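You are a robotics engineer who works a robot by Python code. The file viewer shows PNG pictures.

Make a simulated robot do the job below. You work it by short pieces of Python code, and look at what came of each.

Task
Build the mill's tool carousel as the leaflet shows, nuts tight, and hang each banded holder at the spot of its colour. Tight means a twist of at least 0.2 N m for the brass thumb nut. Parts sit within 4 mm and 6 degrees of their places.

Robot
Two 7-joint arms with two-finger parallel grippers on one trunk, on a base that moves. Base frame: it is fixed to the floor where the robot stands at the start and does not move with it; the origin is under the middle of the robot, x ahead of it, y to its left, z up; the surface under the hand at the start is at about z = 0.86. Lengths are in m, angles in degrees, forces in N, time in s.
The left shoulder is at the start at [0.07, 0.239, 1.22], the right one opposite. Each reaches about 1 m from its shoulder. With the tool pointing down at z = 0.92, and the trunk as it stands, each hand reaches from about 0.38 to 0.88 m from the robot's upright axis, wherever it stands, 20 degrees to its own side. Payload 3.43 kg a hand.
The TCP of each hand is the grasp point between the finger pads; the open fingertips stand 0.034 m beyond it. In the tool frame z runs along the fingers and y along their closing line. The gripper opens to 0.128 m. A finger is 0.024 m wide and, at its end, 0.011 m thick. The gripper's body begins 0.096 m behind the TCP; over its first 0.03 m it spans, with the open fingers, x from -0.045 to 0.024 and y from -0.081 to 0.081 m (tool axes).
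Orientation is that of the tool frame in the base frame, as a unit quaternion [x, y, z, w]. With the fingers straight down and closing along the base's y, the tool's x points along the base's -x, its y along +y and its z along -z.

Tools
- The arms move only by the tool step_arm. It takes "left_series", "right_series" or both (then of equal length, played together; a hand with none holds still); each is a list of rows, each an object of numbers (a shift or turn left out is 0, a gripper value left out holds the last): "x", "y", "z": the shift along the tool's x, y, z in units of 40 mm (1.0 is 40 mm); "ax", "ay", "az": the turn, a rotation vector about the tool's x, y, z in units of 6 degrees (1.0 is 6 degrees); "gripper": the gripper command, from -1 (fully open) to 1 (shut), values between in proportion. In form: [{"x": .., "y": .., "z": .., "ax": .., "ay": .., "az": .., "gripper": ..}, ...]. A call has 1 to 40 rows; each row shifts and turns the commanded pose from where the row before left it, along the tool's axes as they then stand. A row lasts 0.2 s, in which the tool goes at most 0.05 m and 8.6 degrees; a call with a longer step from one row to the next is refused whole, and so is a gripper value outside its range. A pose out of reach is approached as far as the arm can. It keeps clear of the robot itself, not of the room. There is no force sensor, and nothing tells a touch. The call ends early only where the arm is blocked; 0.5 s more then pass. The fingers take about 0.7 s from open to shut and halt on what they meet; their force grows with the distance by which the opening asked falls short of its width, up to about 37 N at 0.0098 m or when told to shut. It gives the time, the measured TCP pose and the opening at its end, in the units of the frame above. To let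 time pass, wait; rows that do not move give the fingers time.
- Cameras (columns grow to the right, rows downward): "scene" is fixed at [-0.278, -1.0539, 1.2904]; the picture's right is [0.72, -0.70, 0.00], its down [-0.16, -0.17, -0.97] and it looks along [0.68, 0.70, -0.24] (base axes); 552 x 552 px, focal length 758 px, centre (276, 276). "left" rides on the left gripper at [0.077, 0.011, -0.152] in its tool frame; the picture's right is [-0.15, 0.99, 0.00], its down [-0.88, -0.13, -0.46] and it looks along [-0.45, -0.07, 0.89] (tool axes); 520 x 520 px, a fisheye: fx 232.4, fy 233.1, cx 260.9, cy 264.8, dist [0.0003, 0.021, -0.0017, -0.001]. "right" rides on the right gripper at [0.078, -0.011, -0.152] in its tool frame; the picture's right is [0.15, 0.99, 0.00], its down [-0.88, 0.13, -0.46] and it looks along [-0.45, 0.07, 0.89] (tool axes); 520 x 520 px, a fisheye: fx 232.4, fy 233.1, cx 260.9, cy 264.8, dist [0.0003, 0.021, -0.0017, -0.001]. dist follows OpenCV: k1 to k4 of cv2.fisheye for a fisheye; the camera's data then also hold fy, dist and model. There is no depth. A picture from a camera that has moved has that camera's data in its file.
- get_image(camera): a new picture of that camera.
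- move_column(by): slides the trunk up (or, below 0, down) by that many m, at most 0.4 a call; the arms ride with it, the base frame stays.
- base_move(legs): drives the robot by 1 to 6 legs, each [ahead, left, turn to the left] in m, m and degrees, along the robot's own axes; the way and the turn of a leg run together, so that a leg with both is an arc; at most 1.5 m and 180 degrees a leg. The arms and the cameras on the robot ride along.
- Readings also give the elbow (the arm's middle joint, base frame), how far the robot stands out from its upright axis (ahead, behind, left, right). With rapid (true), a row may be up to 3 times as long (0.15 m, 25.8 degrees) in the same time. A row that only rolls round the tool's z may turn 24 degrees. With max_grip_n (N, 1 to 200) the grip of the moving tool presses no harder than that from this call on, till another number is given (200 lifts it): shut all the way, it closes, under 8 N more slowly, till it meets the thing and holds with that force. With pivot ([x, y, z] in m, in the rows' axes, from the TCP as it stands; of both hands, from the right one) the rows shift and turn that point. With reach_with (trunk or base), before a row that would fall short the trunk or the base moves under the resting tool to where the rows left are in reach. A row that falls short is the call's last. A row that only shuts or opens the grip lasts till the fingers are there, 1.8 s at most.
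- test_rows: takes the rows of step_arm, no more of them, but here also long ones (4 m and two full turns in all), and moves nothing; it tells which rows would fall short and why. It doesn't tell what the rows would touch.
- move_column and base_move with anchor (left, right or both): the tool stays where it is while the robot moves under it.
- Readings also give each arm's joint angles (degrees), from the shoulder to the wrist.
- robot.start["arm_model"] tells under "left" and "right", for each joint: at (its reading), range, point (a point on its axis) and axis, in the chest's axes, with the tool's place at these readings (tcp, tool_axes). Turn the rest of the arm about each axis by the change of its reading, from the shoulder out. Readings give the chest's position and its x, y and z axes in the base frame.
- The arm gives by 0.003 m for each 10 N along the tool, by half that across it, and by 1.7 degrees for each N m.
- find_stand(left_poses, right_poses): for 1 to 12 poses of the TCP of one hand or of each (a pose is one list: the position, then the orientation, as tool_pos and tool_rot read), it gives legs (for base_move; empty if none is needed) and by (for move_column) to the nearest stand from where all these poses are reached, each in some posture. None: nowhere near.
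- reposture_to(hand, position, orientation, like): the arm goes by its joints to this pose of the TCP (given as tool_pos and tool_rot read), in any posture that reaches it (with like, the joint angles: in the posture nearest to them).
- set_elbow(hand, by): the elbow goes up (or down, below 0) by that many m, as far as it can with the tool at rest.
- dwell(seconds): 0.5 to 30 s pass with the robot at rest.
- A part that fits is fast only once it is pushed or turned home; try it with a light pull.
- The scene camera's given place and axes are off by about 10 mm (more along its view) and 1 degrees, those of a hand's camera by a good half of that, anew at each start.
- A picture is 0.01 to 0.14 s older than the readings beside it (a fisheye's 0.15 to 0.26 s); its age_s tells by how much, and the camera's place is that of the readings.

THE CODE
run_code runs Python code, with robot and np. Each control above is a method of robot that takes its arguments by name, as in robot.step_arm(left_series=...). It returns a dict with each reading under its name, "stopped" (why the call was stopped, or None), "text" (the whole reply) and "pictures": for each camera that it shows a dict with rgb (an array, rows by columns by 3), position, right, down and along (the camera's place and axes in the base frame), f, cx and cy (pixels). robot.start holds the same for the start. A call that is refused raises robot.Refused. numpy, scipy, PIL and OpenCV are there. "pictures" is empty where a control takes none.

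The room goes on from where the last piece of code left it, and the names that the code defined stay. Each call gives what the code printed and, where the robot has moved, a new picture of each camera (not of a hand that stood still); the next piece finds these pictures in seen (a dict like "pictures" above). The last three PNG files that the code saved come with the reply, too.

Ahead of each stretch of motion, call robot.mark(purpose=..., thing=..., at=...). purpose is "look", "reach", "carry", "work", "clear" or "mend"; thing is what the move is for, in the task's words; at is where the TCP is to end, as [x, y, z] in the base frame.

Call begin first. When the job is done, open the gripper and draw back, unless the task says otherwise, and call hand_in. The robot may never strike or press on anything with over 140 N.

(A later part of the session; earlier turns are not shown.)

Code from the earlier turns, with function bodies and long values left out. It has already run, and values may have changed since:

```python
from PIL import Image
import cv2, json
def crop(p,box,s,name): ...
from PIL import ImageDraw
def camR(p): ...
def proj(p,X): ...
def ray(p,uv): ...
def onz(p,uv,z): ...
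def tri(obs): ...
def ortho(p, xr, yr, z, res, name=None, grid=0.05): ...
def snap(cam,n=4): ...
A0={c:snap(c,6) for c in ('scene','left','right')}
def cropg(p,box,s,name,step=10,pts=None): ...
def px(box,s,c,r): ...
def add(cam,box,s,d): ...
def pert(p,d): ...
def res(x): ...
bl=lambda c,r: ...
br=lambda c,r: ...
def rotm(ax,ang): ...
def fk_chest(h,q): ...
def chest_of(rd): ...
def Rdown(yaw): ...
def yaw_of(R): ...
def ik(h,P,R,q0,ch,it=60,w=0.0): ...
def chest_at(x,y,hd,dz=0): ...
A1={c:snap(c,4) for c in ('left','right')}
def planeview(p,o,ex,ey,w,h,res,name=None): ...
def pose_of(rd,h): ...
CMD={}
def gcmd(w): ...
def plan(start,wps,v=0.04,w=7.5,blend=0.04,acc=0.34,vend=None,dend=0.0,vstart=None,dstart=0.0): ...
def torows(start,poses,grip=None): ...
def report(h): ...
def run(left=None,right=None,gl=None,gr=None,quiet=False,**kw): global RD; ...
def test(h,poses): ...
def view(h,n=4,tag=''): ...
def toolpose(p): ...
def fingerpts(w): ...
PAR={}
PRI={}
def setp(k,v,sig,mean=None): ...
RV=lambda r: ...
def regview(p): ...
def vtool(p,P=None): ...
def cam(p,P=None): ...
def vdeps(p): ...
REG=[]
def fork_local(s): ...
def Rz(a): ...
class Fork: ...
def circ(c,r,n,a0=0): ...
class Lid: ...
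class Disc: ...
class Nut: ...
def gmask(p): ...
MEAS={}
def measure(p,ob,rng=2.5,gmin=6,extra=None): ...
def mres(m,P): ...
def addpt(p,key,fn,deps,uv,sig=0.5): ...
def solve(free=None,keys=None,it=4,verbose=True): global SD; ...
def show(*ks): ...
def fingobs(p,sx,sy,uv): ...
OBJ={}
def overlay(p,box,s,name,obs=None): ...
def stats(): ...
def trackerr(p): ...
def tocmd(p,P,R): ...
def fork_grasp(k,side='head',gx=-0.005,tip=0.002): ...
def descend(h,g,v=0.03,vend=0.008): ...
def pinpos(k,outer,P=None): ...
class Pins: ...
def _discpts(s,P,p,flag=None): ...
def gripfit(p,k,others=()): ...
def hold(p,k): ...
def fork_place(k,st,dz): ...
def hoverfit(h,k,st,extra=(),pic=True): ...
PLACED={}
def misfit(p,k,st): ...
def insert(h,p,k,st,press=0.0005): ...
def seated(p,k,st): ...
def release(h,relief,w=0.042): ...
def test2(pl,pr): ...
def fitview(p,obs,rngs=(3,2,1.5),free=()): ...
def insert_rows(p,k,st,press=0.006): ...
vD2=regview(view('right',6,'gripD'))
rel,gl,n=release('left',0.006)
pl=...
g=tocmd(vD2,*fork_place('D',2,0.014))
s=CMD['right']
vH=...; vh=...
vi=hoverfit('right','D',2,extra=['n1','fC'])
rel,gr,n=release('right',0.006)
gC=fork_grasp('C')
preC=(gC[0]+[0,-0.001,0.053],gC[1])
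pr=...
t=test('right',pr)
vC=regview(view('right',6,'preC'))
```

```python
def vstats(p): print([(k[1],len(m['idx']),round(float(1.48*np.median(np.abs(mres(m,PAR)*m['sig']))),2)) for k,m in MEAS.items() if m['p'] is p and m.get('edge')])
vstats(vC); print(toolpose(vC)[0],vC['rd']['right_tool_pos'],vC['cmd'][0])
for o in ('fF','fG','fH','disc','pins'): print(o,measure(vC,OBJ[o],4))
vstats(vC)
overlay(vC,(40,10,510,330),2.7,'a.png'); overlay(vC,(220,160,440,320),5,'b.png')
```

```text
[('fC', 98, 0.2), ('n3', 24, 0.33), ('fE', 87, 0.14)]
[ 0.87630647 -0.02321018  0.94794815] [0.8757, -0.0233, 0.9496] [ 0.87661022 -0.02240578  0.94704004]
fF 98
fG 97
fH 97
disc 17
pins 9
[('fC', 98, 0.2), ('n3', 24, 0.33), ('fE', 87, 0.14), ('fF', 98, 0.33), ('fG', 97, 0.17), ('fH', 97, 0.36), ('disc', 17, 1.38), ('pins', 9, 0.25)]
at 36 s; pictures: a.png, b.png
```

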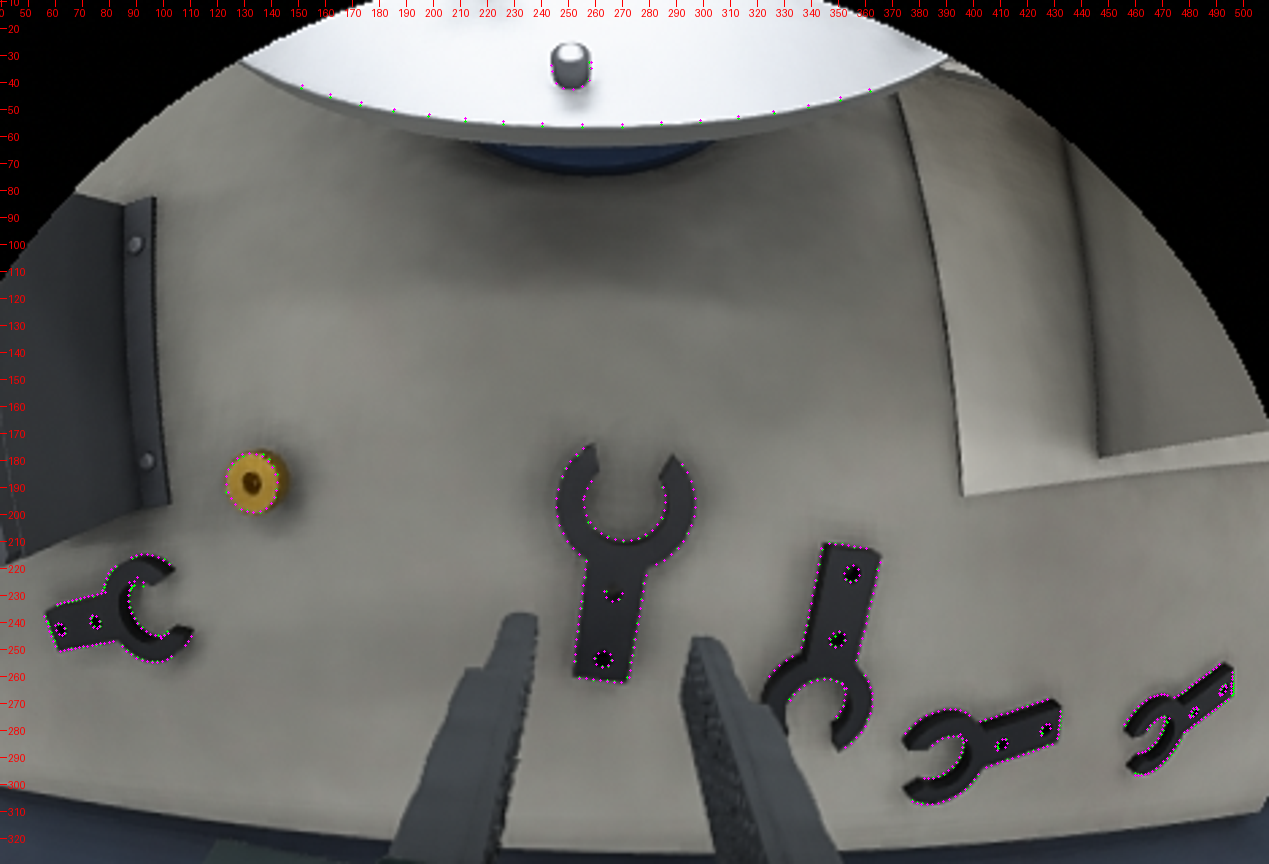

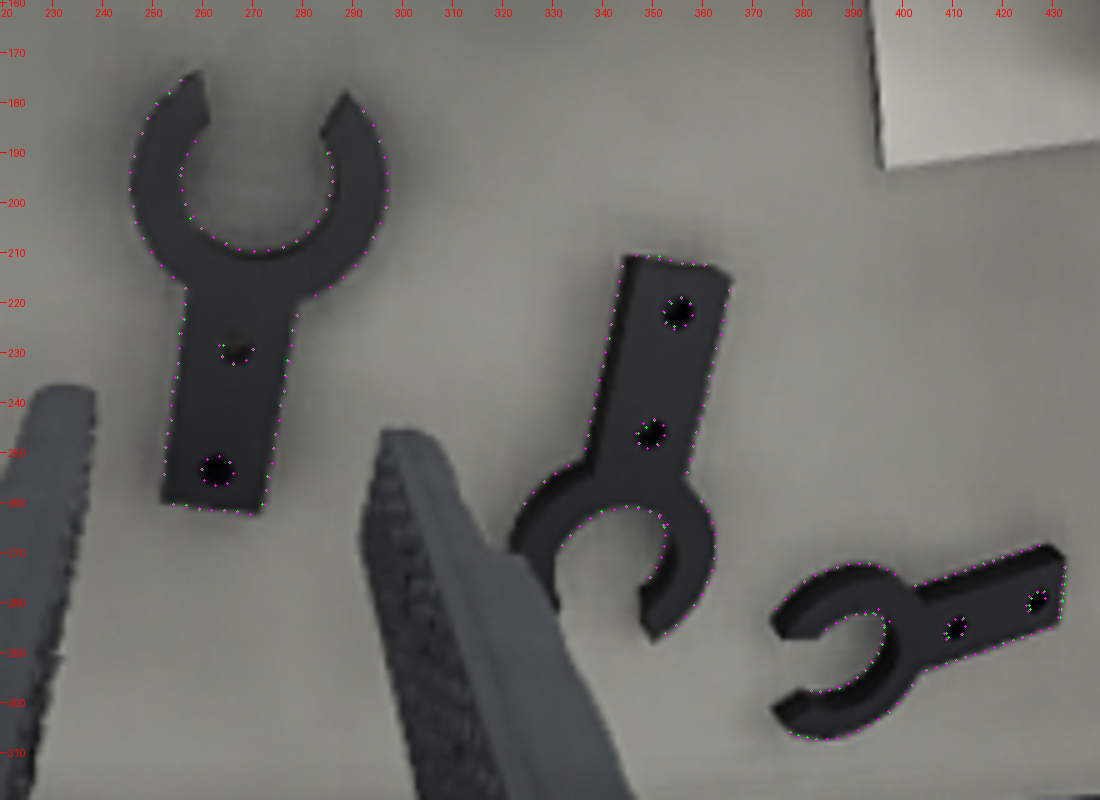

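```python
print(vC['age_s'])
for k in list(MEAS):
    if k[0]==vC['id']: MEAS.pop(k)
RD=robot.dwell(seconds=0.5); report('right')
vC=regview(view('right',6,'preC')); fitview(vC,['fC','n3','fE','fF','fG','fH'],(4,3,2,1.5)); show(vC['id']); print(trackerr(vC)[0]*1e3); vstats(vC)
for p in REG[1:]: print(p['id'],p['tag'],np.round(PAR[p['id']]*1e3,1))
```

```text
0.224
right pos [ 0.8757 -0.0233  0.9497] yaw -18.6 err mm [-0.9 -0.9  2.7] deg [ 0.23 -0.04 -0.26] w 0.05 q [90.0, 17.5, -95.5, 61.9, -87.3, 84.6, -116.9] elb [0.6082, -0.236, 1.2142]
v21 [ 0.0003  0.0002  0.001  -0.0005 -0.0017 -0.0029] +- [0.0001 0.0001 0.0001 0.0004 0.0011 0.0002]
[-0.24432778 -0.66265337  2.85830891]
[('fC', 100, 0.2), ('n3', 24, 0.19), ('fE', 84, 0.15), ('fF', 97, 0.12), ('fG', 98, 0.12), ('fH', 94, 0.07)]
v1 start [ 0.8 -0.4  0.2  1.8 -0.4 -1.3]
v2 start [-0.   0.3  0.6  0.6 -1.4 -0.6]
v3 start [1.2 0.4 0.4 0.  1.4 0.6]
v4 start [0.  1.2 0.1 1.3 0.1 1.1]
v5 preB [-0.4 -0.7 -0.7 -1.6  1.9 -0.9]
v6 preA [-0.1 -0.6 -0.2  0.3  0.4  1.4]
v7 gripB [-0.  -0.1 -0.5 -1.3 -0.2  1.4]
v8 gripA [ 0.3 -1.1  0.5 -1.5  0.5  1.3]
v9 hoverB [-1.2  0.6  0.4 -1.3  0.4  0.3]
v10 hoverB [-0.7  0.7  0.7 -0.9  0.4 -1.8]
v11 hoverB [-0.7  0.7 -0.6 -2.   1.1 -0.5]
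v12 hoverB [-0.8  0.3 -0.3 -1.8  0.7  0.2]
v13 hoverA [-0.5 -1.8 -0.3 -1.2 -0.5 -0.2]
v14 preD [ 0.6  0.4  0.3  0.7 -0.6 -0.3]
v15 hoverA [-0.9 -0.9 -0.2 -0.6 -0.8 -0.7]
v16 gripD [ 0.2  0.7  0.   0.2 -1.1 -0.1]
v17 hoverD [ 0.4  1.2 -0.4 -0.4 -3.3 -2.4]
v18 lookH [ 0.4  0.3 -0.2  1.2 -1.7 -0.8]
v19 hoverD [ 0.8  0.5  0.3 -0.6 -1.2 -1.4]
v20 preC [ 0.7  0.3  4.4 -0.3 -1.2 -6.3]
v21 preC [ 0.3  0.2  1.  -0.5 -1.7 -2.9]
at 36 s; pictures: scene
```

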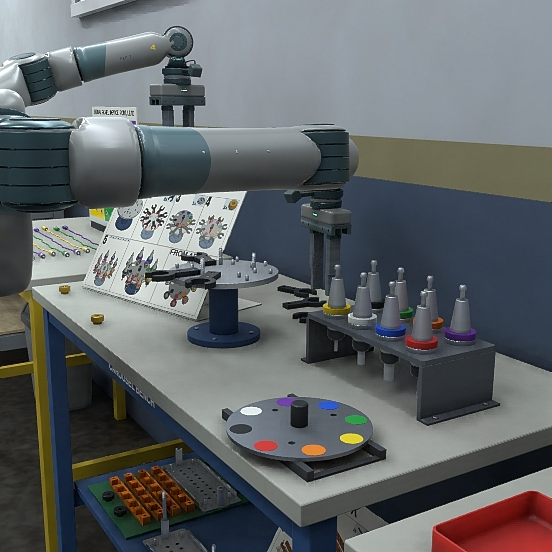

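```python
def settle():
    global RD
    RD=robot.dwell(seconds=0.5)
def grab_fork(h,p,k,others,side='head'):
    g=tocmd(p,*fork_grasp(k,side)); ps=descend(h,g); n=len(ps)
    robot.mark(purpose="reach",thing="fork",at=list(map(float,g[0])))
    run(**{h:ps+[ps[-1]],'g'+h[0]:{n:0}})
    q=regview(view(h,6,'grip'+k)); gripfit(q,k,others); hold(q,k); return q
def carry_fork(h,q,k,st,zt=1.085,via=()):
    g=tocmd(q,*fork_place(k,st,0.014)); s=CMD[h]
    ps=plan(s,[([s[0][0],s[0][1],zt],s[1])]+list(via)+[([g[0][0],g[0][1],1.085],g[1]),g],blend=[0.05]+[0.06]*len(via)+[0.03],vend=0.01,dend=0.003,vstart=0.015,dstart=0.005)
    t=test(h,ps)
    if not t.startswith('every'): print(t); return None
    robot.mark(purpose="carry",thing="fork",at=list(map(float,g[0])))
    run(**{h:ps+[ps[-1]]*2})
    vh=hoverfit(h,k,st); misfit(vh,k,st); return vh
vC2=grab_fork('right',vC,'C',['fE','n3','fG','fF'])
assert 0.021<RD['right_gripper_width']<0.025
vh=carry_fork('right',vC2,'C',1)
overlay(vh,(120,120,400,360),4,'a.png')
```

```text
rows 6 clock 38.4
right pos [ 0.8778 -0.0205  0.8931] yaw -18.2 err mm [0.9 0.2 1.9] deg [ 0.13 -0.06 -0.17] w 0.0228 q [85.9, 16.1, -96.9, 59.6, -89.7, 81.0, -118.0] elb [0.6079, -0.225, 1.1872]
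hC [ 5.23  0.18 35.97] [[1.0, 0.0025, -0.0041], [0.0024, -1.0, -0.0066], [-0.0041, 0.0065, -1.0]]
rows 19 clock 42.3
right pos [0.5924 0.0922 1.0366] yaw -57.9 err mm [0.5 1.  1.9] deg [ 0.03 -0.01  0.01] w 0.0228 q [102.4, 18.6, -95.5, 116.7, -80.0, 83.5, -24.9] elb [0.5971, -0.2437, 1.3094]
outer [-1.13  1.06 13.73] inner [-1.    1.12 13.72] tilt [0.2  0.09] held [ 5.24  0.18 36.04  0.3  -1.52  0.2 ]
at 42 s; pictures: scene, right, a.png
```

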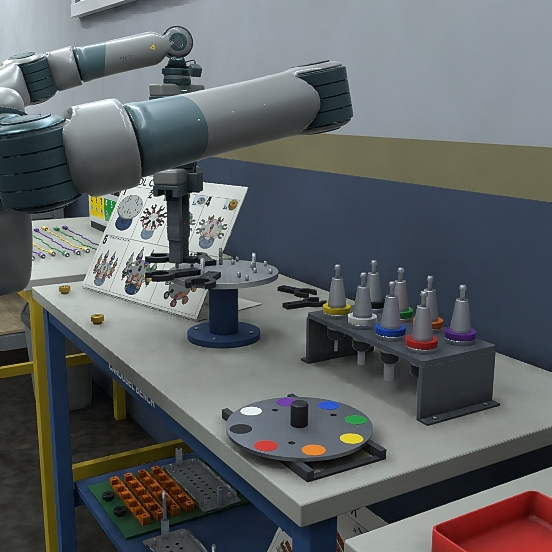

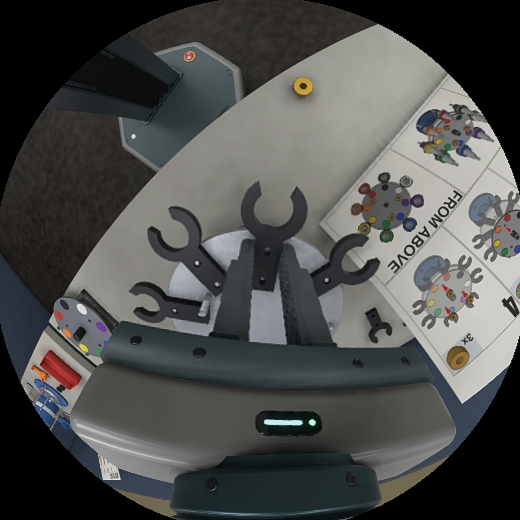

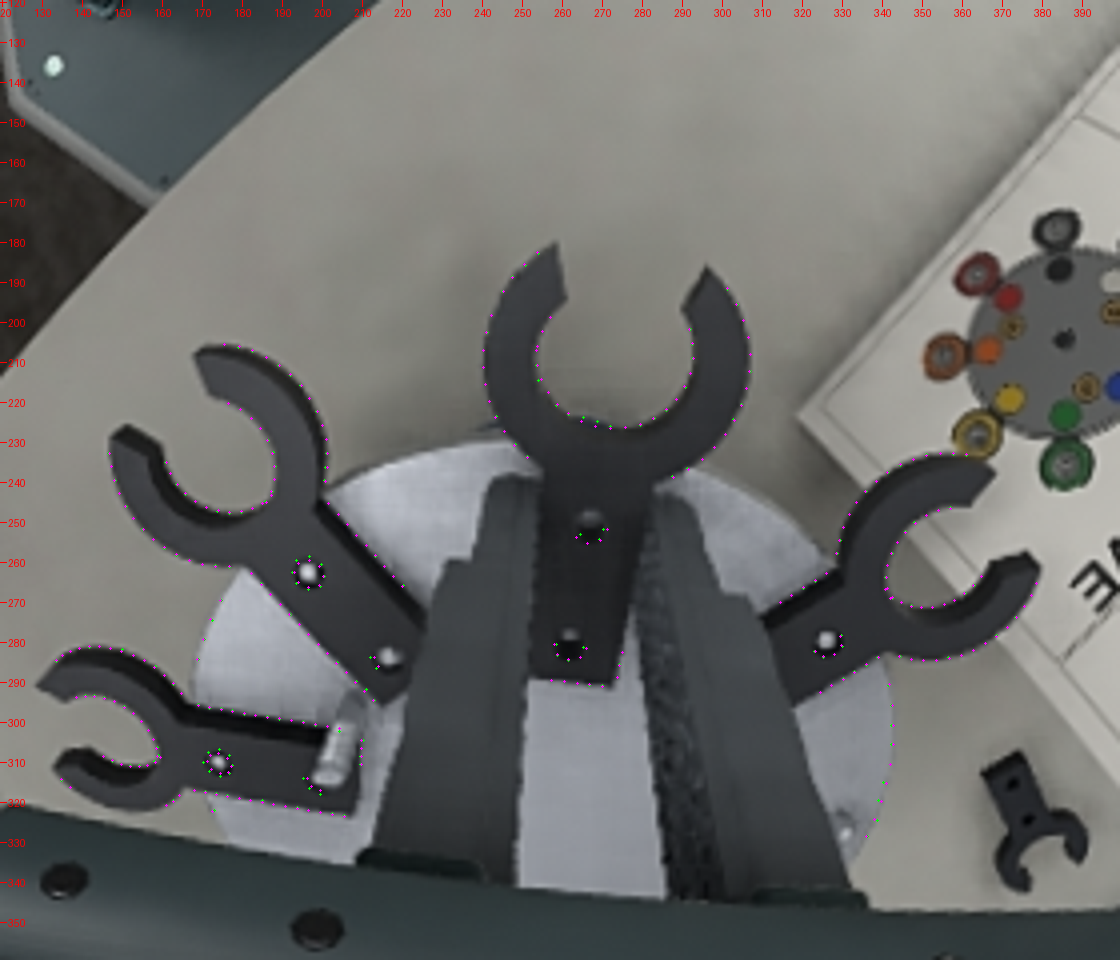

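```python
def seat_fork(h,vh,k,st,extra=()):
    fitview(vh,list(extra),(2,),['h'+k]); solve(it=1); misfit(vh,k,st)
    ps=insert_rows(vh,k,st)
    robot.mark(purpose="carry",thing="fork",at=list(map(float,ps[-1][0]+[0,0,0.006])))
    run(**{h:ps})
    vi=hoverfit(h,k,st,extra=extra); misfit(vi,k,st); print(trackerr(vi)[0]*1e3)
    cropg(vi,(150,170,370,330),5,'a.png'); return vi
vi=seat_fork('right',vh,'C',1,['n1','fE'])
# wall and leaflet
nT=np.array([np.cos(np.radians(-13.3)),np.sin(np.radians(-13.3)),0])
def nzline(p,uv): d=ray(cam(p),uv); o=cam(p)['position']; return np.array([o@nT,o[2]]),np.array([d@nT,d[2]])
for a,b in (((600,168),(84,480)),((1100,233),(200,940))):
    (o1,d1),(o2,d2)=nzline(A0['scene'],px((150,120),3,*a)),nzline(vH,px((0,0),3,*b))
    t=np.linalg.solve(np.c_[d1,-d2],o2-o1); print('wall',o1+t[0]*d1)
for uv in ((443,70),(416,400),(441,768)): X=onz(cam(vH),px((0,0),3,*uv),PAR['tab'][0]); print('rear edge',X,X@nT)
for uv in ((1240,150),(1137,812)): X=onz(cam(vH),px((0,0),3,*uv),PAR['tab'][0]); print('front edge',X,X@nT)
print('TR',tri([(cam(A0['scene']),px((150,120),3,294,202)),(cam(vh),np.array([461.5,403.5]))]))
cropg(vh,(400,330,520,440),8,'b.png',5)
```

```text
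outer [-1.08  1.16 14.08] inner [-0.99  1.2  14.  ] tilt [ 0.2  -0.06] held [ 5.29  0.17 35.98  0.26 -1.53  0.24]
rows 8 clock 44.0
right pos [0.5933 0.0917 1.0251] yaw -58.0 err mm [ 0.4  1.6 10.5] deg [ 0.22 -0.29  0.09] w 0.0228 q [101.2, 18.7, -96.4, 117.0, -82.0, 82.8, -24.7] elb [0.5997, -0.2472, 1.3003]
outer [0.15 0.23 0.27] inner [0.22 0.26 0.22] tilt [-0.24 -0.26] held [ 5.25  0.17 35.97  0.79 -1.63  0.14]
[-0.51564963  1.56471982  9.18572214]
wall [1.02428234 1.13441237]
wall [1.02209115 1.1367343 ]
rear edge [ 1.01900307 -0.03963221  0.85792054] 1.0007896376619034
rear edge [1.08106772 0.22347644 0.85792054] 1.0006615722986167
rear edge [1.14921937 0.51212958 0.85792054] 1.0005807334202867
front edge [0.43883753 0.09832515 0.85792054] 0.40444773758126884
front edge [0.56621948 0.64813755 0.85792054] 0.4019289616928604
TR (array([0.81307982, 0.13935375, 1.12288263]), [array([ 0.1, -0.3]), array([-0.3, -0.5])])
at 44 s; pictures: scene, right, a.png, b.png
```

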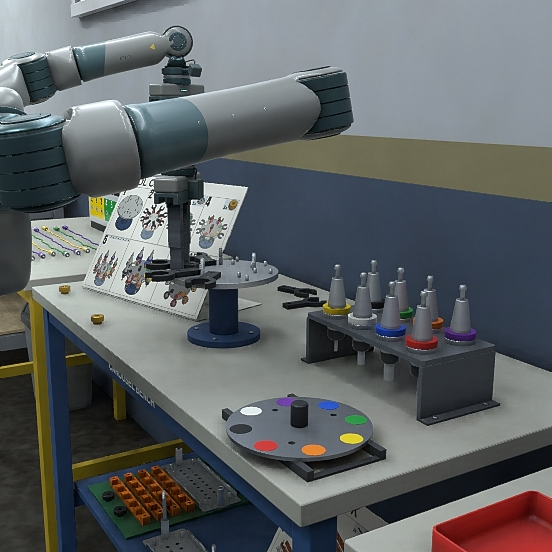

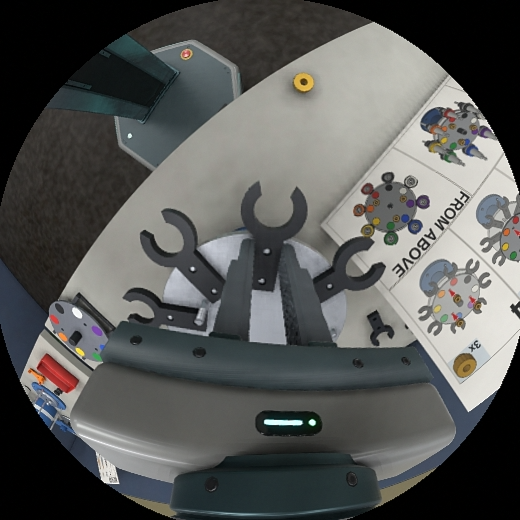

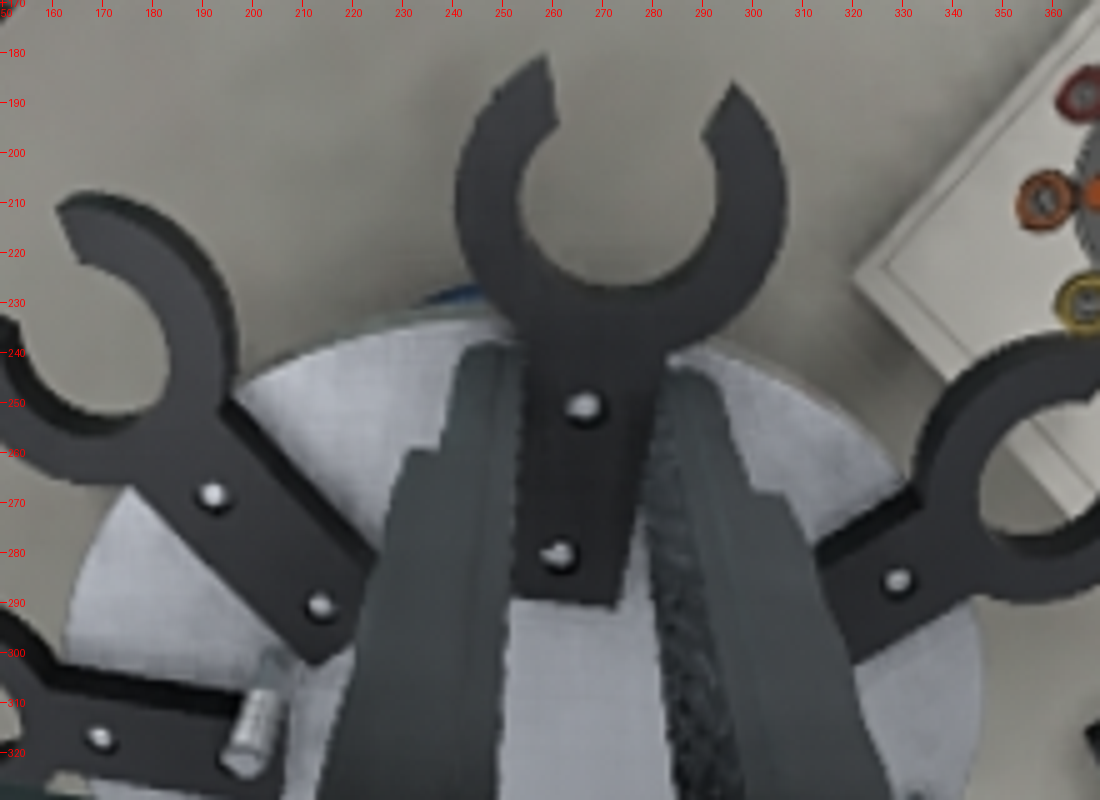

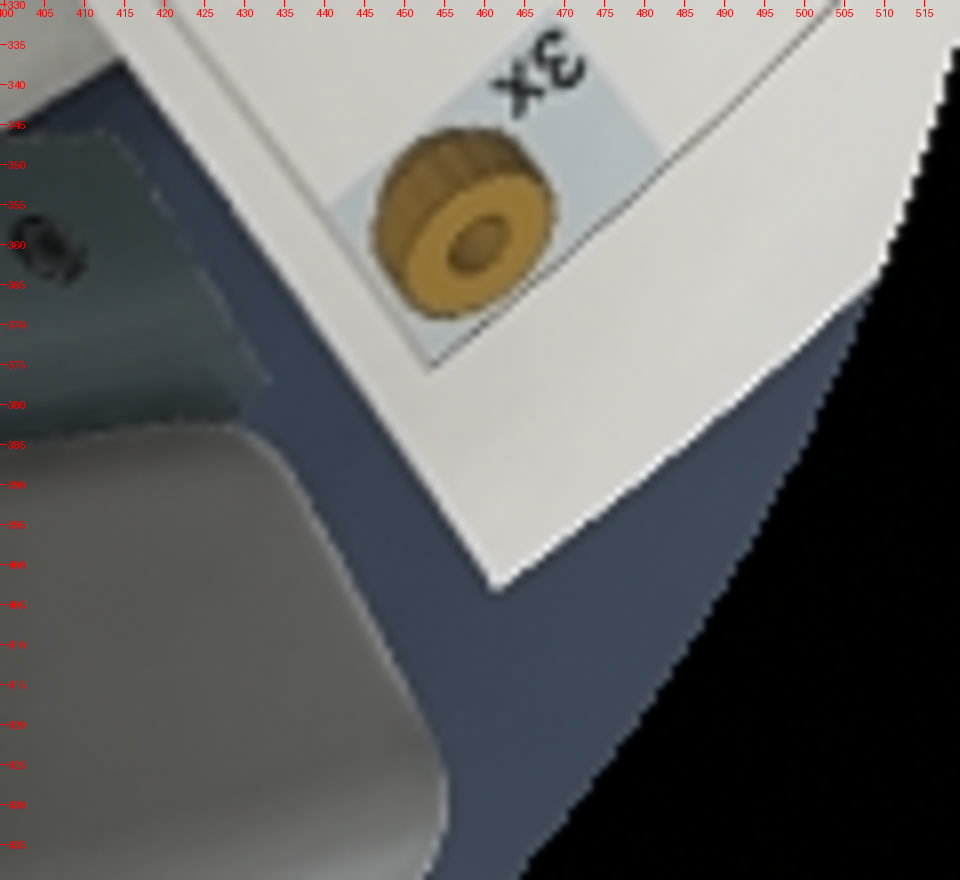

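```python
PRI[vi['id']][1][:3]=0.001
seated(vi,'C',1)
cs=cam(A0['scene'])
LTR=np.array([0.813,0.1394,1.123])
LBR=onz(cam(vh),px((120,120),4,798,415),PAR['tab'][0]+0.002); print('LBR',LBR)
LBL=onz(cam(A1['left']),np.array([421.5,178.5]),PAR['tab'][0]+0.002); print('LBL',LBL)
LBL=LBR+0.42*np.array([-0.047,0.9989,0]); LTL=LTR+LBL-LBR
# holders in the rack
HOLD={c:PAR['XT'+c].copy() for c in ('yellow','white','blue','black','green','orange','purple')}
HOLD['red']=HOLD['blue']+(HOLD['blue']-HOLD['yellow'])/2
for c in HOLD: print(c,np.round(HOLD[c],4))
HP={c:(HOLD[c][:2].copy(),0.947) for c in HOLD}   # axis, height of the flange's underside
RC=np.mean([HOLD[c] for c in HOLD],0)
def sd_box(X,c,R,hs):
    q=np.abs((X-c)@R)-hs; return np.linalg.norm(np.maximum(q,0),axis=1)+np.minimum(q.max(1),0)
def sd_cyl(X,c,r,z0,z1):
    q=np.c_[np.hypot(X[:,0]-c[0],X[:,1]-c[1])-r,np.abs(X[:,2]-(z0+z1)/2)-(z1-z0)/2]; return np.linalg.norm(np.maximum(q,0),axis=1)+np.minimum(q.max(1),0)
def obstacles(X,skip=()):
    o={}; e1=(LBL-LBR)/0.42; u=LTR-LBR; u-=e1*(u@e1); L=np.linalg.norm(u); u/=L
    o['leaflet']=sd_box(X,(LBR+LTL)/2,np.c_[e1,u,np.cross(e1,u)],np.array([0.212,L/2+0.002,0.003]))
    o['wall']=1.022-X@nT
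    o['rack']=sd_box(X,np.r_[RC[:2],0.902],Rz(np.radians(-13.3)),np.array([0.072,0.15,0.045]))
    for c,(a,z) in HP.items():
        o[c]=np.min([sd_cyl(X,a,0.024,z,z+0.016),sd_cyl(X,a,0.016,z,z+0.04),sd_cyl(X,a,0.0125,z,z+0.064),sd_cyl(X,a,0.006,z-0.07,z+0.087)],0)
    dcn=PAR['disc']; o['disc']=sd_cyl(X,dcn,0.104,dcn[2]-0.01,dcn[2])
    o['studs']=np.min([sd_cyl(X,PAR['Xs%d'%i],0.005,dcn[2],dcn[2]+0.035) for i in range(3)],0)
    for st in PLACED:
        a=PAR['pins'][0]-st*np.pi/4; o['fork%d'%st]=sd_cyl(X,dcn[:2]+0.128*np.array([np.cos(a),np.sin(a)]),0.027,dcn[2],dcn[2]+0.01)
    return {k:v for k,v in o.items() if k not in skip}
def boxpts(bx,st=0.008):
    ax=[np.linspace(a,b,max(2,int(np.ceil(abs(b-a)/st))+1)) for a,b in bx]; g=np.stack(np.meshgrid(*ax,indexing='ij'),-1)
    m=np.zeros(g.shape[:3],bool); m[[0,-1]]=1; m[:,[0,-1]]=1; m[:,:,[0,-1]]=1; return g[m]
def handparts(h,w):
    cy=0.011 if h=='left' else -0.011; parts={}
    parts['finger']=np.vstack([boxpts([(-0.012,0.012),(sg*w/2,sg*(w/2+t)),zz]) for sg in (1,-1) for t,zz in ((0.012,(-0.012,0.034)),(0.018,(-0.096,-0.012)))])
    parts['body']=boxpts([(-0.045,0.024),(-0.081,0.081),(-0.152,-0.096)])
    parts['camera']=boxpts([(0.06,0.108),(cy-0.024,cy+0.024),(-0.188,-0.138)])
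    return parts
def armcaps(h,q,ch):
    p,R,pts,axs=fk_chest(h,q); W=ch[0]+pts@ch[1].T; seg=lambda a,b:a+np.linspace(0,1,25)[:,None]*(b-a)
    tz=ch[1]@R[:,2]; P=ch[0]+ch[1]@p
    return {'neck':(seg(P-0.15*tz,P-0.2*tz),0.04),'wrist':(seg(W[5]-0.02*ch[1]@axs[5],W[5]+0.02*ch[1]@axs[5]),0.045),'forearm':(seg(W[4],W[5]),0.04),'fore2':(seg(W[3],W[4]),0.05),'upper':(seg(W[1],W[3]),0.055)}
def clear(h,poses,w=0.05,q0=None,ch=None,skip=(),top=4,load=None,pr=True,wn=0.0):
    q=RD[h+'_joint angles'] if q0 is None else q0; ch=ch or chest_of(RD); parts=handparts(h,w); best={}; emax=0
    if load is not None: parts['load']=load
    for i,(P,R) in enumerate(poses):
        q,e=ik(h,P,R,q,ch,it=25,w=wn); emax=max(emax,e)
        items=[(k,P+v@R.T,0) for k,v in parts.items()]+[(k,v[0],v[1]) for k,v in armcaps(h,q,ch).items()]
        for k,X,r in items:
            for o,dv in obstacles(X,skip).items():
                d=dv.min()-r
                if d<best.get((k,o),(9,))[0]: best[(k,o)]=(d,i)
    b=sorted(best.items(),key=lambda t:t[1][0])[:top]
    if pr: print('ik err %.4f'%emax,'q',np.round(q),[(k,round(v[0]*1e3),v[1]) for k,v in b])
    return q,emax,b
sc=snap('scene',4); pts=[]
for h in ('left','right'):
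    P,R=pose_of(RD,h); 
    for k,v in handparts(h,RD[h+'_gripper_width']).items(): pts.append(proj(cs,P+v@R.T))
I=Image.fromarray(sc['rgb']).crop((0,0,400,300)).resize((1400,1050),Image.BICUBIC); d=ImageDraw.Draw(I)
for pp in pts: d.polygon([tuple((x+0.5)*3.5) for x in cv2.convexHull(pp.astype(np.float32))[:,0]],outline=(255,0,255))
for h in ('left','right'):
    for k,(X,r) in armcaps(h,RD[h+'_joint angles'],chest_of(RD)).items():
        for x in X[::8]:
            u=(proj(cs,x)+0.5)*3.5; rr=r/((x-cs['position'])@cs['along'])*758*3.5; d.ellipse([u[0]-rr,u[1]-rr,u[0]+rr,u[1]+rr],outline=(0,255,0))
I.save('a.png')
for k,side in (('E','tail'),('F','head')):
    g=fork_grasp(k,side); print(k,np.round(g[0],3),yaw_of(g[1]))
    clear('right',[(g[0]+[0,0,z],g[1]) for z in np.linspace(0.2,0,11)],q0=[90,17.5,-95.5,61.9,-87.3,84.6,-117])
```

```text
LBR [0.66409099 0.13364777 0.85992054]
LBL [0.64769325 0.57143623 0.85992054]
yellow [ 0.6664 -0.2402  1.0309]
white [ 0.6501 -0.3082  1.0307]
blue [ 0.6337 -0.3767  1.0305]
black [ 0.7391 -0.2588  1.0305]
green [ 0.7222 -0.3273  1.0307]
orange [ 0.7068 -0.3949  1.0311]
purple [ 0.6925 -0.4619  1.0301]
red [ 0.6174 -0.445   1.0303]
E [0.905 0.074 0.894] -15.235108266783175
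ik err 0.0000 q [  84.   -2.  -97.   33.  -88.   82. -130.] [(('camera', 'leaflet'), 22, 7), (('wrist', 'leaflet'), 46, 10), (('forearm', 'leaflet'), 64, 10), (('neck', 'leaflet'), 69, 8)]
F [ 0.826 -0.286  0.894] -95.91360471457025
ik err 0.0000 q [ 87.  44. -99.  72. -89.  78. -56.] [(('body', 'black'), -4, 10), (('body', 'green'), 4, 10), (('finger', 'rack'), 12, 8), (('finger', 'black'), 22, 8)]
at 44 s; pictures: a.png
```

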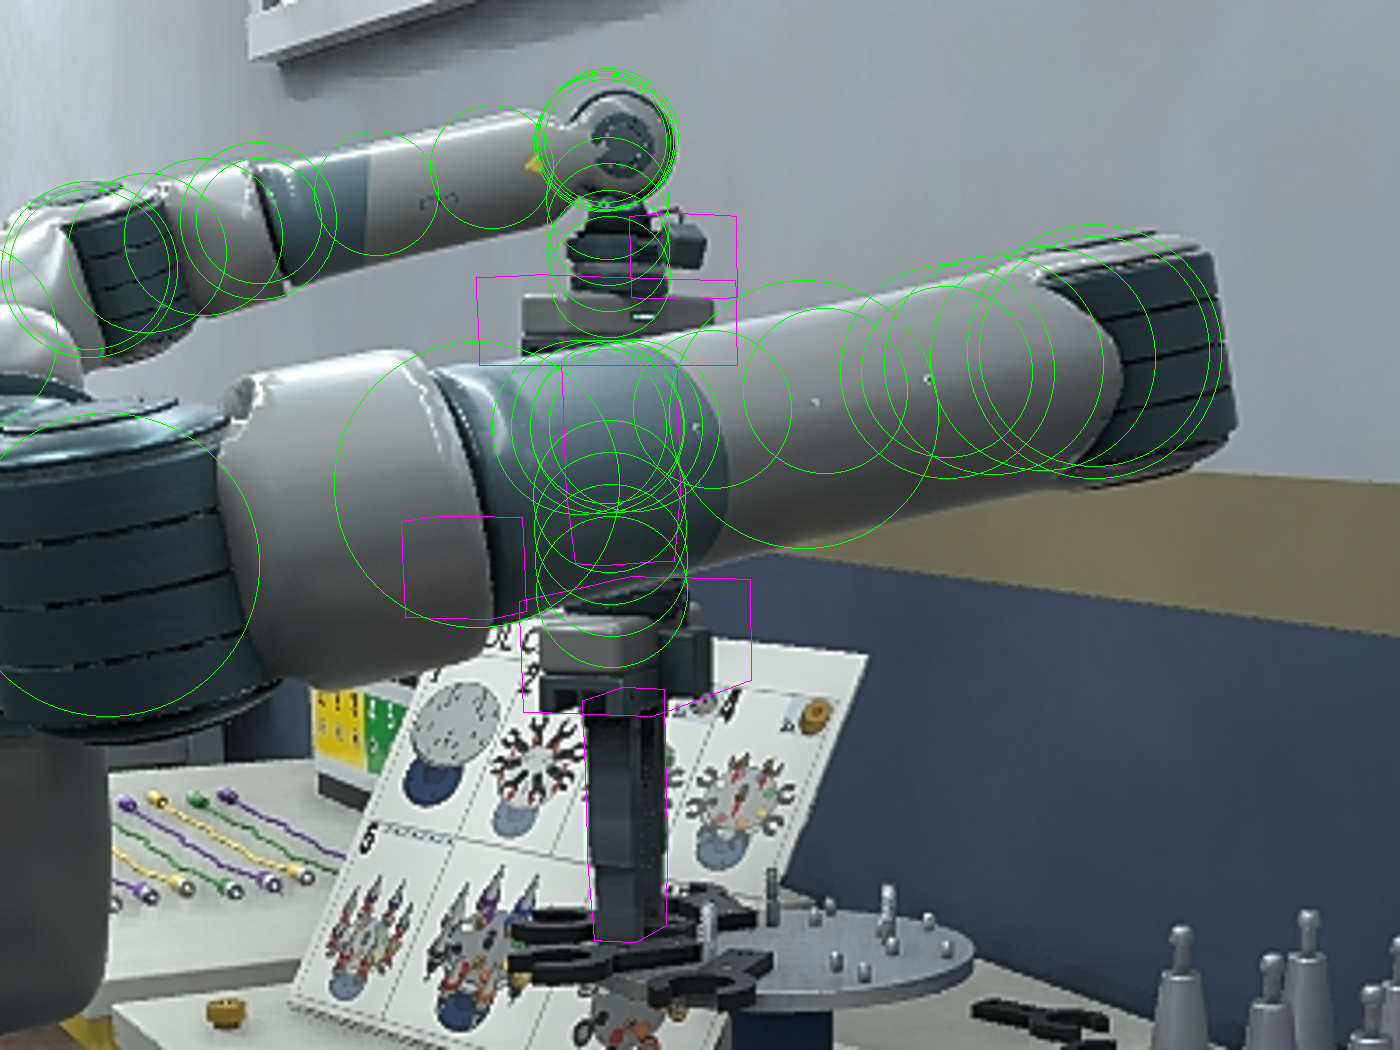

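```python
c=cam(vC); tp,tR=vtool(vC)
for uv in ((414,346.5),(124,321),(433,377),(100,360),(455,432),(71,418)):
    d=tR.T@ray(c,uv); o=tR.T@(c['position']-tp); t=(0.024-o[0])/d[0]; print(uv,np.round(o+t*d,4))
rel,gr,n=release('right',0.006)
gE=fork_grasp('E','tail'); gE=(gE[0]-[0,0,0.002],gE[1]); preE=(gE[0]+[0,0,0.053],gE[1])
pr=rel+plan(n,[([n[0][0],n[0][1],1.085],n[1]),([0.80,0.045,1.085],Rdown(-25)),([0.903,0.068,1.075],gE[1]),preE],blend=[0.03,0.06,0.05],vstart=0.015,dstart=0.005,vend=0.015)
gr[6]=0.05
clear('right',pr[4:],top=5); t=test('right',pr); print(t)
```

```text
(414, 346.5) [ 0.024   0.0619 -0.0968]
(124, 321) [ 0.024  -0.061  -0.0968]
(433, 377) [ 0.024   0.0623 -0.1148]
(100, 360) [ 0.024  -0.0608 -0.1171]
(455, 432) [ 0.024   0.0585 -0.14  ]
(71, 418) [ 0.024  -0.0597 -0.1393]
ik err 0.0001 q [  88.   -0.  -96.   37.  -86.   85. -128.] [(('camera', 'leaflet'), 22, 12), (('finger', 'studs'), 30, 2), (('finger', 'leaflet'), 43, 5), (('finger', 'fork1'), 49, 0), (('finger', 'fork2'), 51, 0)]
every row is in reach
at 44 s; pictures: scene
```

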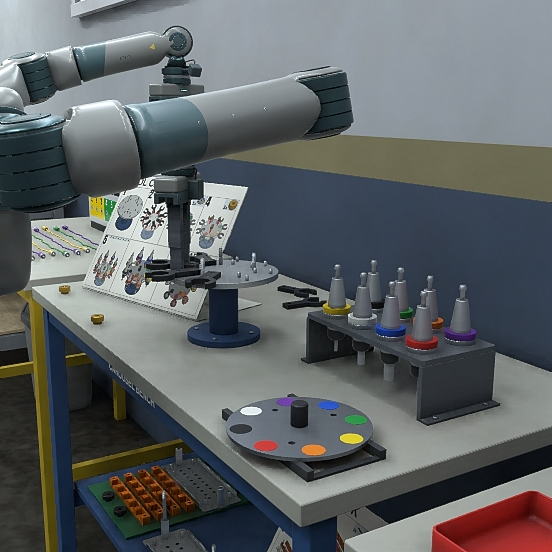

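```python
def handparts(h,w):
    cy=0.011 if h=='left' else -0.011; parts={}
    parts['finger']=np.vstack([boxpts([(-0.012,0.012),(sg*w/2,sg*(w/2+t)),zz]) for sg in (1,-1) for t,zz in ((0.012,(-0.012,0.034)),(0.018,(-0.096,-0.012)))])
    parts['body']=np.vstack([boxpts([(-0.025,0.025),(-0.063,0.063),(-0.152,-0.096)]),boxpts([(-0.046,0),(-0.04,0.04),(-0.152,-0.096)])])
    parts['camera']=boxpts([(0.06,0.105),(cy-0.02,cy+0.02),(-0.185,-0.14)])
    return parts
robot.mark(purpose="reach",thing="fork",at=list(map(float,gE[0])))
run(right=pr+[pr[-1]]*2,gr=gr)
vE=regview(view('right',6,'preE')); fitview(vE,['fE','n3','fG','fF','fH'],(4,3,2,1.5)); show(vE['id']); print(trackerr(vE)[0]*1e3); vstats(vE)
```

```text
rows 19 clock 48.1
right pos [0.906  0.0756 0.9466] yaw -15.6 err mm [0.9 1.1 1.7] deg [ 0.    0.   -0.39] w 0.0496 q [89.2, 0.6, -95.3, 39.5, -86.6, 85.7, -125.4] elb [0.6155, -0.1089, 1.2099]
v25 [ 0.0002 -0.0001  0.0005 -0.0015 -0.0018 -0.0018] +- [0.0001 0.0001 0.0001 0.0005 0.0013 0.0002]
[1.09462409 0.85094047 2.29561236]
[('fE', 94, 0.17), ('n3', 24, 0.58), ('fG', 52, 0.16), ('fF', 89, 0.12), ('fH', 99, 0.11)]
at 48 s; pictures: scene, right
```

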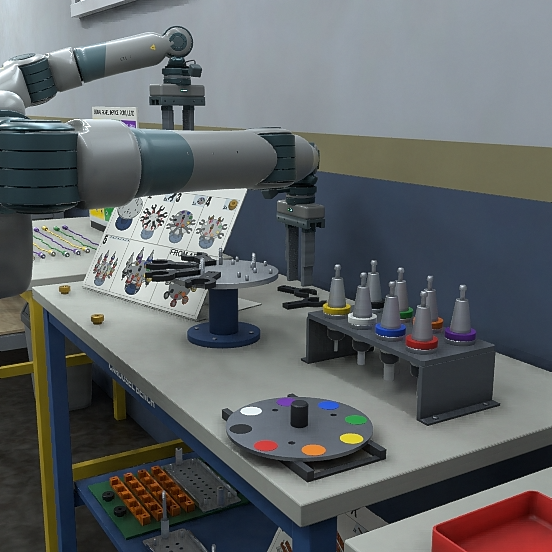

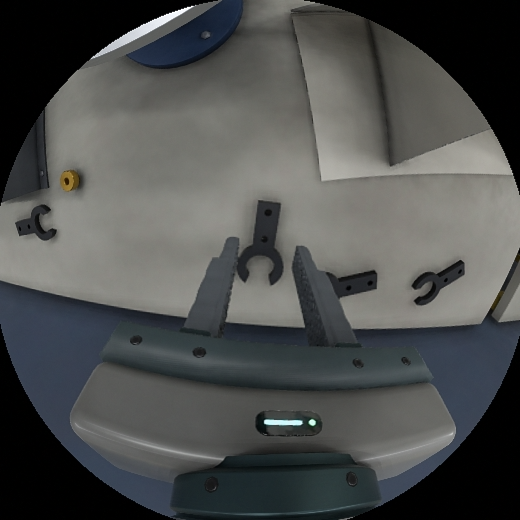

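```python
def forkload(k):
    L,N,K=fork_local(PAR['fshape']); v=PAR['h'+k]; R=RV(v[3:6])@OBJ['h'+k].R0
    return np.vstack([v[:3]+np.c_[L,np.full(len(L),z)]@R.T for z in (0,0.01)])
def carry_fork(h,q,k,st,zt=1.085,via=(),minc=0.008,go=True,b0=0.05):
    g=tocmd(q,*fork_place(k,st,0.014)); s=CMD[h]
    ps=plan(s,[([s[0][0],s[0][1],zt],s[1])]+list(via)+[([g[0][0],g[0][1],1.085],g[1]),g],blend=[b0]+[0.06]*len(via)+[0.03],vend=0.01,dend=0.003,vstart=0.015,dstart=0.005)
    _,e,b=clear(h,ps,w=0.024,load=forkload(k),top=5); t=test(h,ps)
    if not t.startswith('every') or b[0][1][0]<minc or not go: print(t); return None
    robot.mark(purpose="carry",thing="fork",at=list(map(float,g[0])))
    run(**{h:ps+[ps[-1]]*2})
    vh=hoverfit(h,k,st); misfit(vh,k,st); overlay(vh,(120,100,400,360),4,'a.png'); return vh
vE2=grab_fork('right',vE,'E',['fG','fH','fF'],'tail')
assert 0.021<RD['right_gripper_width']<0.025
vh=carry_fork('right',vE2,'E',4)
```

```text
rows 6 clock 50.9
right pos [0.9042 0.0749 0.894 ] yaw -14.6 err mm [0.2 1.3 2.4] deg [-0.19 -0.01  0.14] w 0.0226 q [85.2, 0.3, -96.4, 38.5, -88.1, 81.9, -126.9] elb [0.6171, -0.1097, 1.1797]
hE [-5.37  0.08 35.86] [[-1.0, -0.0062, -0.0012], [-0.0062, 1.0, -0.0015], [0.0012, -0.0015, -1.0]]
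ik err 0.0001 q [ 97.  28. -92.  99. -83.  90. -96.] [(('load', 'studs'), 5, 12), (('load', 'disc'), 12, 13), (('finger', 'disc'), 14, 13), (('finger', 'studs'), 18, 12), (('camera', 'leaflet'), 29, 2)]
every row is in reach
at 51 s; pictures: scene, right
```

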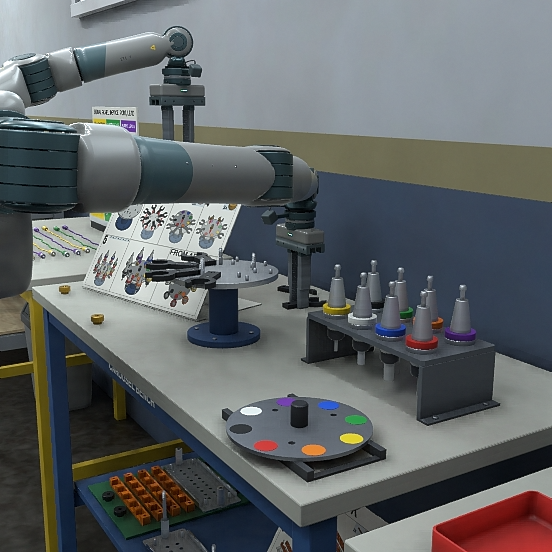

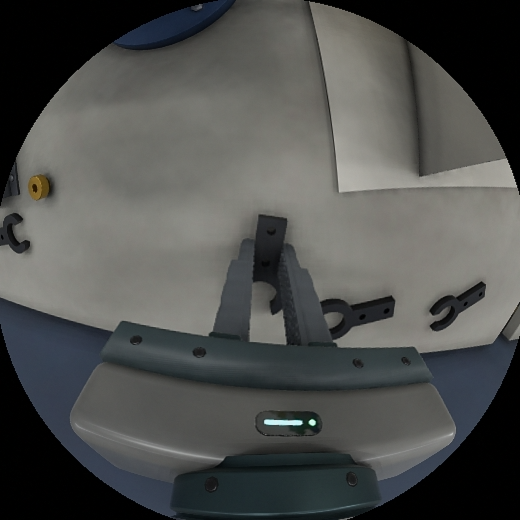

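```python
vh=carry_fork('right',vE2,'E',4,minc=0.003); vstats(vh)
```

```text
ik err 0.0001 q [ 97.  28. -92.  99. -83.  90. -96.] [(('load', 'studs'), 5, 12), (('load', 'disc'), 12, 13), (('finger', 'disc'), 14, 13), (('finger', 'studs'), 18, 12), (('camera', 'leaflet'), 29, 2)]
rows 16 clock 55.1
right pos [ 0.7213 -0.0024  1.0367] yaw -13.3 err mm [-0.1  0.7  1.5] deg [-0.18  0.11 -0.39] w 0.0226 q [98.0, 28.2, -92.9, 100.0, -83.1, 89.5, -95.0] elb [0.5768, -0.3133, 1.2725]
outer [-1.12 -0.78 13.16] inner [-1.09 -0.58 13.36] tilt [ 0.32 -0.24] held [-5.390e+00  1.400e-01  3.593e+01 -6.500e-01 -2.000e-02  7.800e-01]
[('pins', 54, 0.21), ('disc', 53, 0.27), ('hE', 38, 0.24), ('p0', 84, 0.19), ('p7', 97, 0.19), ('p2', 94, 0.21), ('p1', 99, 0.21)]
at 55 s; pictures: scene, right, a.png
```

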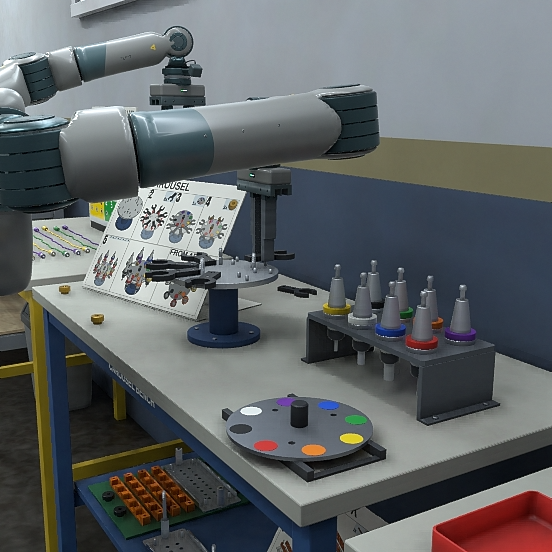

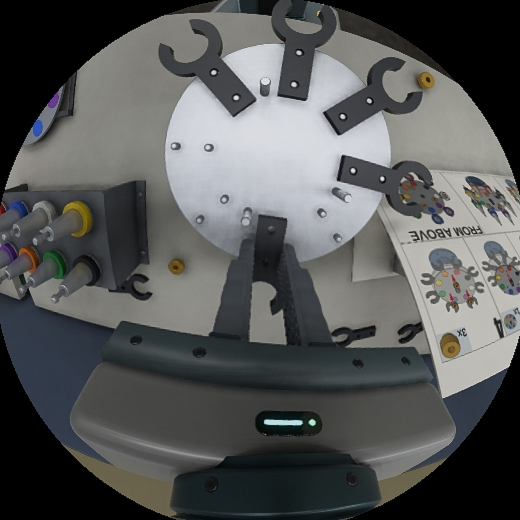

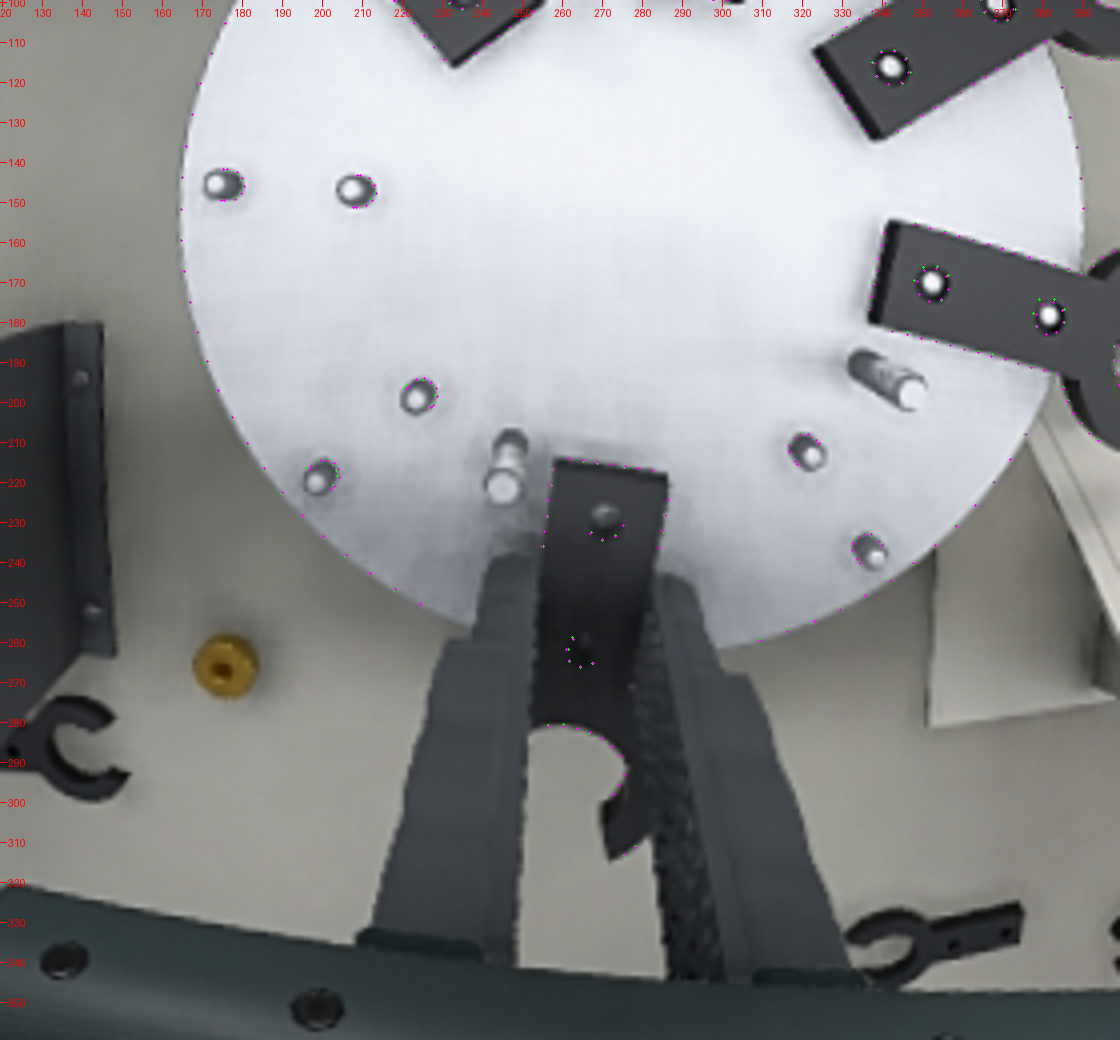

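```python
vhE=vh
vi=seat_fork('right',vh,'E',4,['n1','fG']); show('pins','disc','fshape')
```

```text
outer [-1.17 -0.66 13.47] inner [-1.14 -0.46 13.57] tilt [ 0.15 -0.22] held [-5.41  0.11 35.93 -0.56 -0.28  0.55]
rows 8 clock 56.8
right pos [ 0.7233 -0.002   1.0242] yaw -12.7 err mm [0.8 0.3 8.4] deg [ 0.02  0.03 -0.18] w 0.0226 q [96.8, 28.1, -93.4, 99.8, -84.4, 88.7, -95.6] elb [0.5828, -0.3087, 1.2653]
outer [-0.06 -0.38  0.37] inner [-0.1  -0.44  0.41] tilt [ 0.05 -0.13] held [-5.44  0.11 35.93 -0.83  0.68  0.32]
[-0.5010844  -0.53025019  8.14542913]
pins [ 2.9092e+00  6.2000e-02  9.2000e-02  3.5000e-03  8.0000e-03  3.0000e-04
 -1.0000e-04] +- 0
disc [0.6376 0.0177 0.9876 0.1035] +- 0
fshape [0.012  0.04   0.036  0.0269 0.0165 0.0098 0.03   0.0038] +- 0
at 57 s; pictures: scene, right, a.png
```

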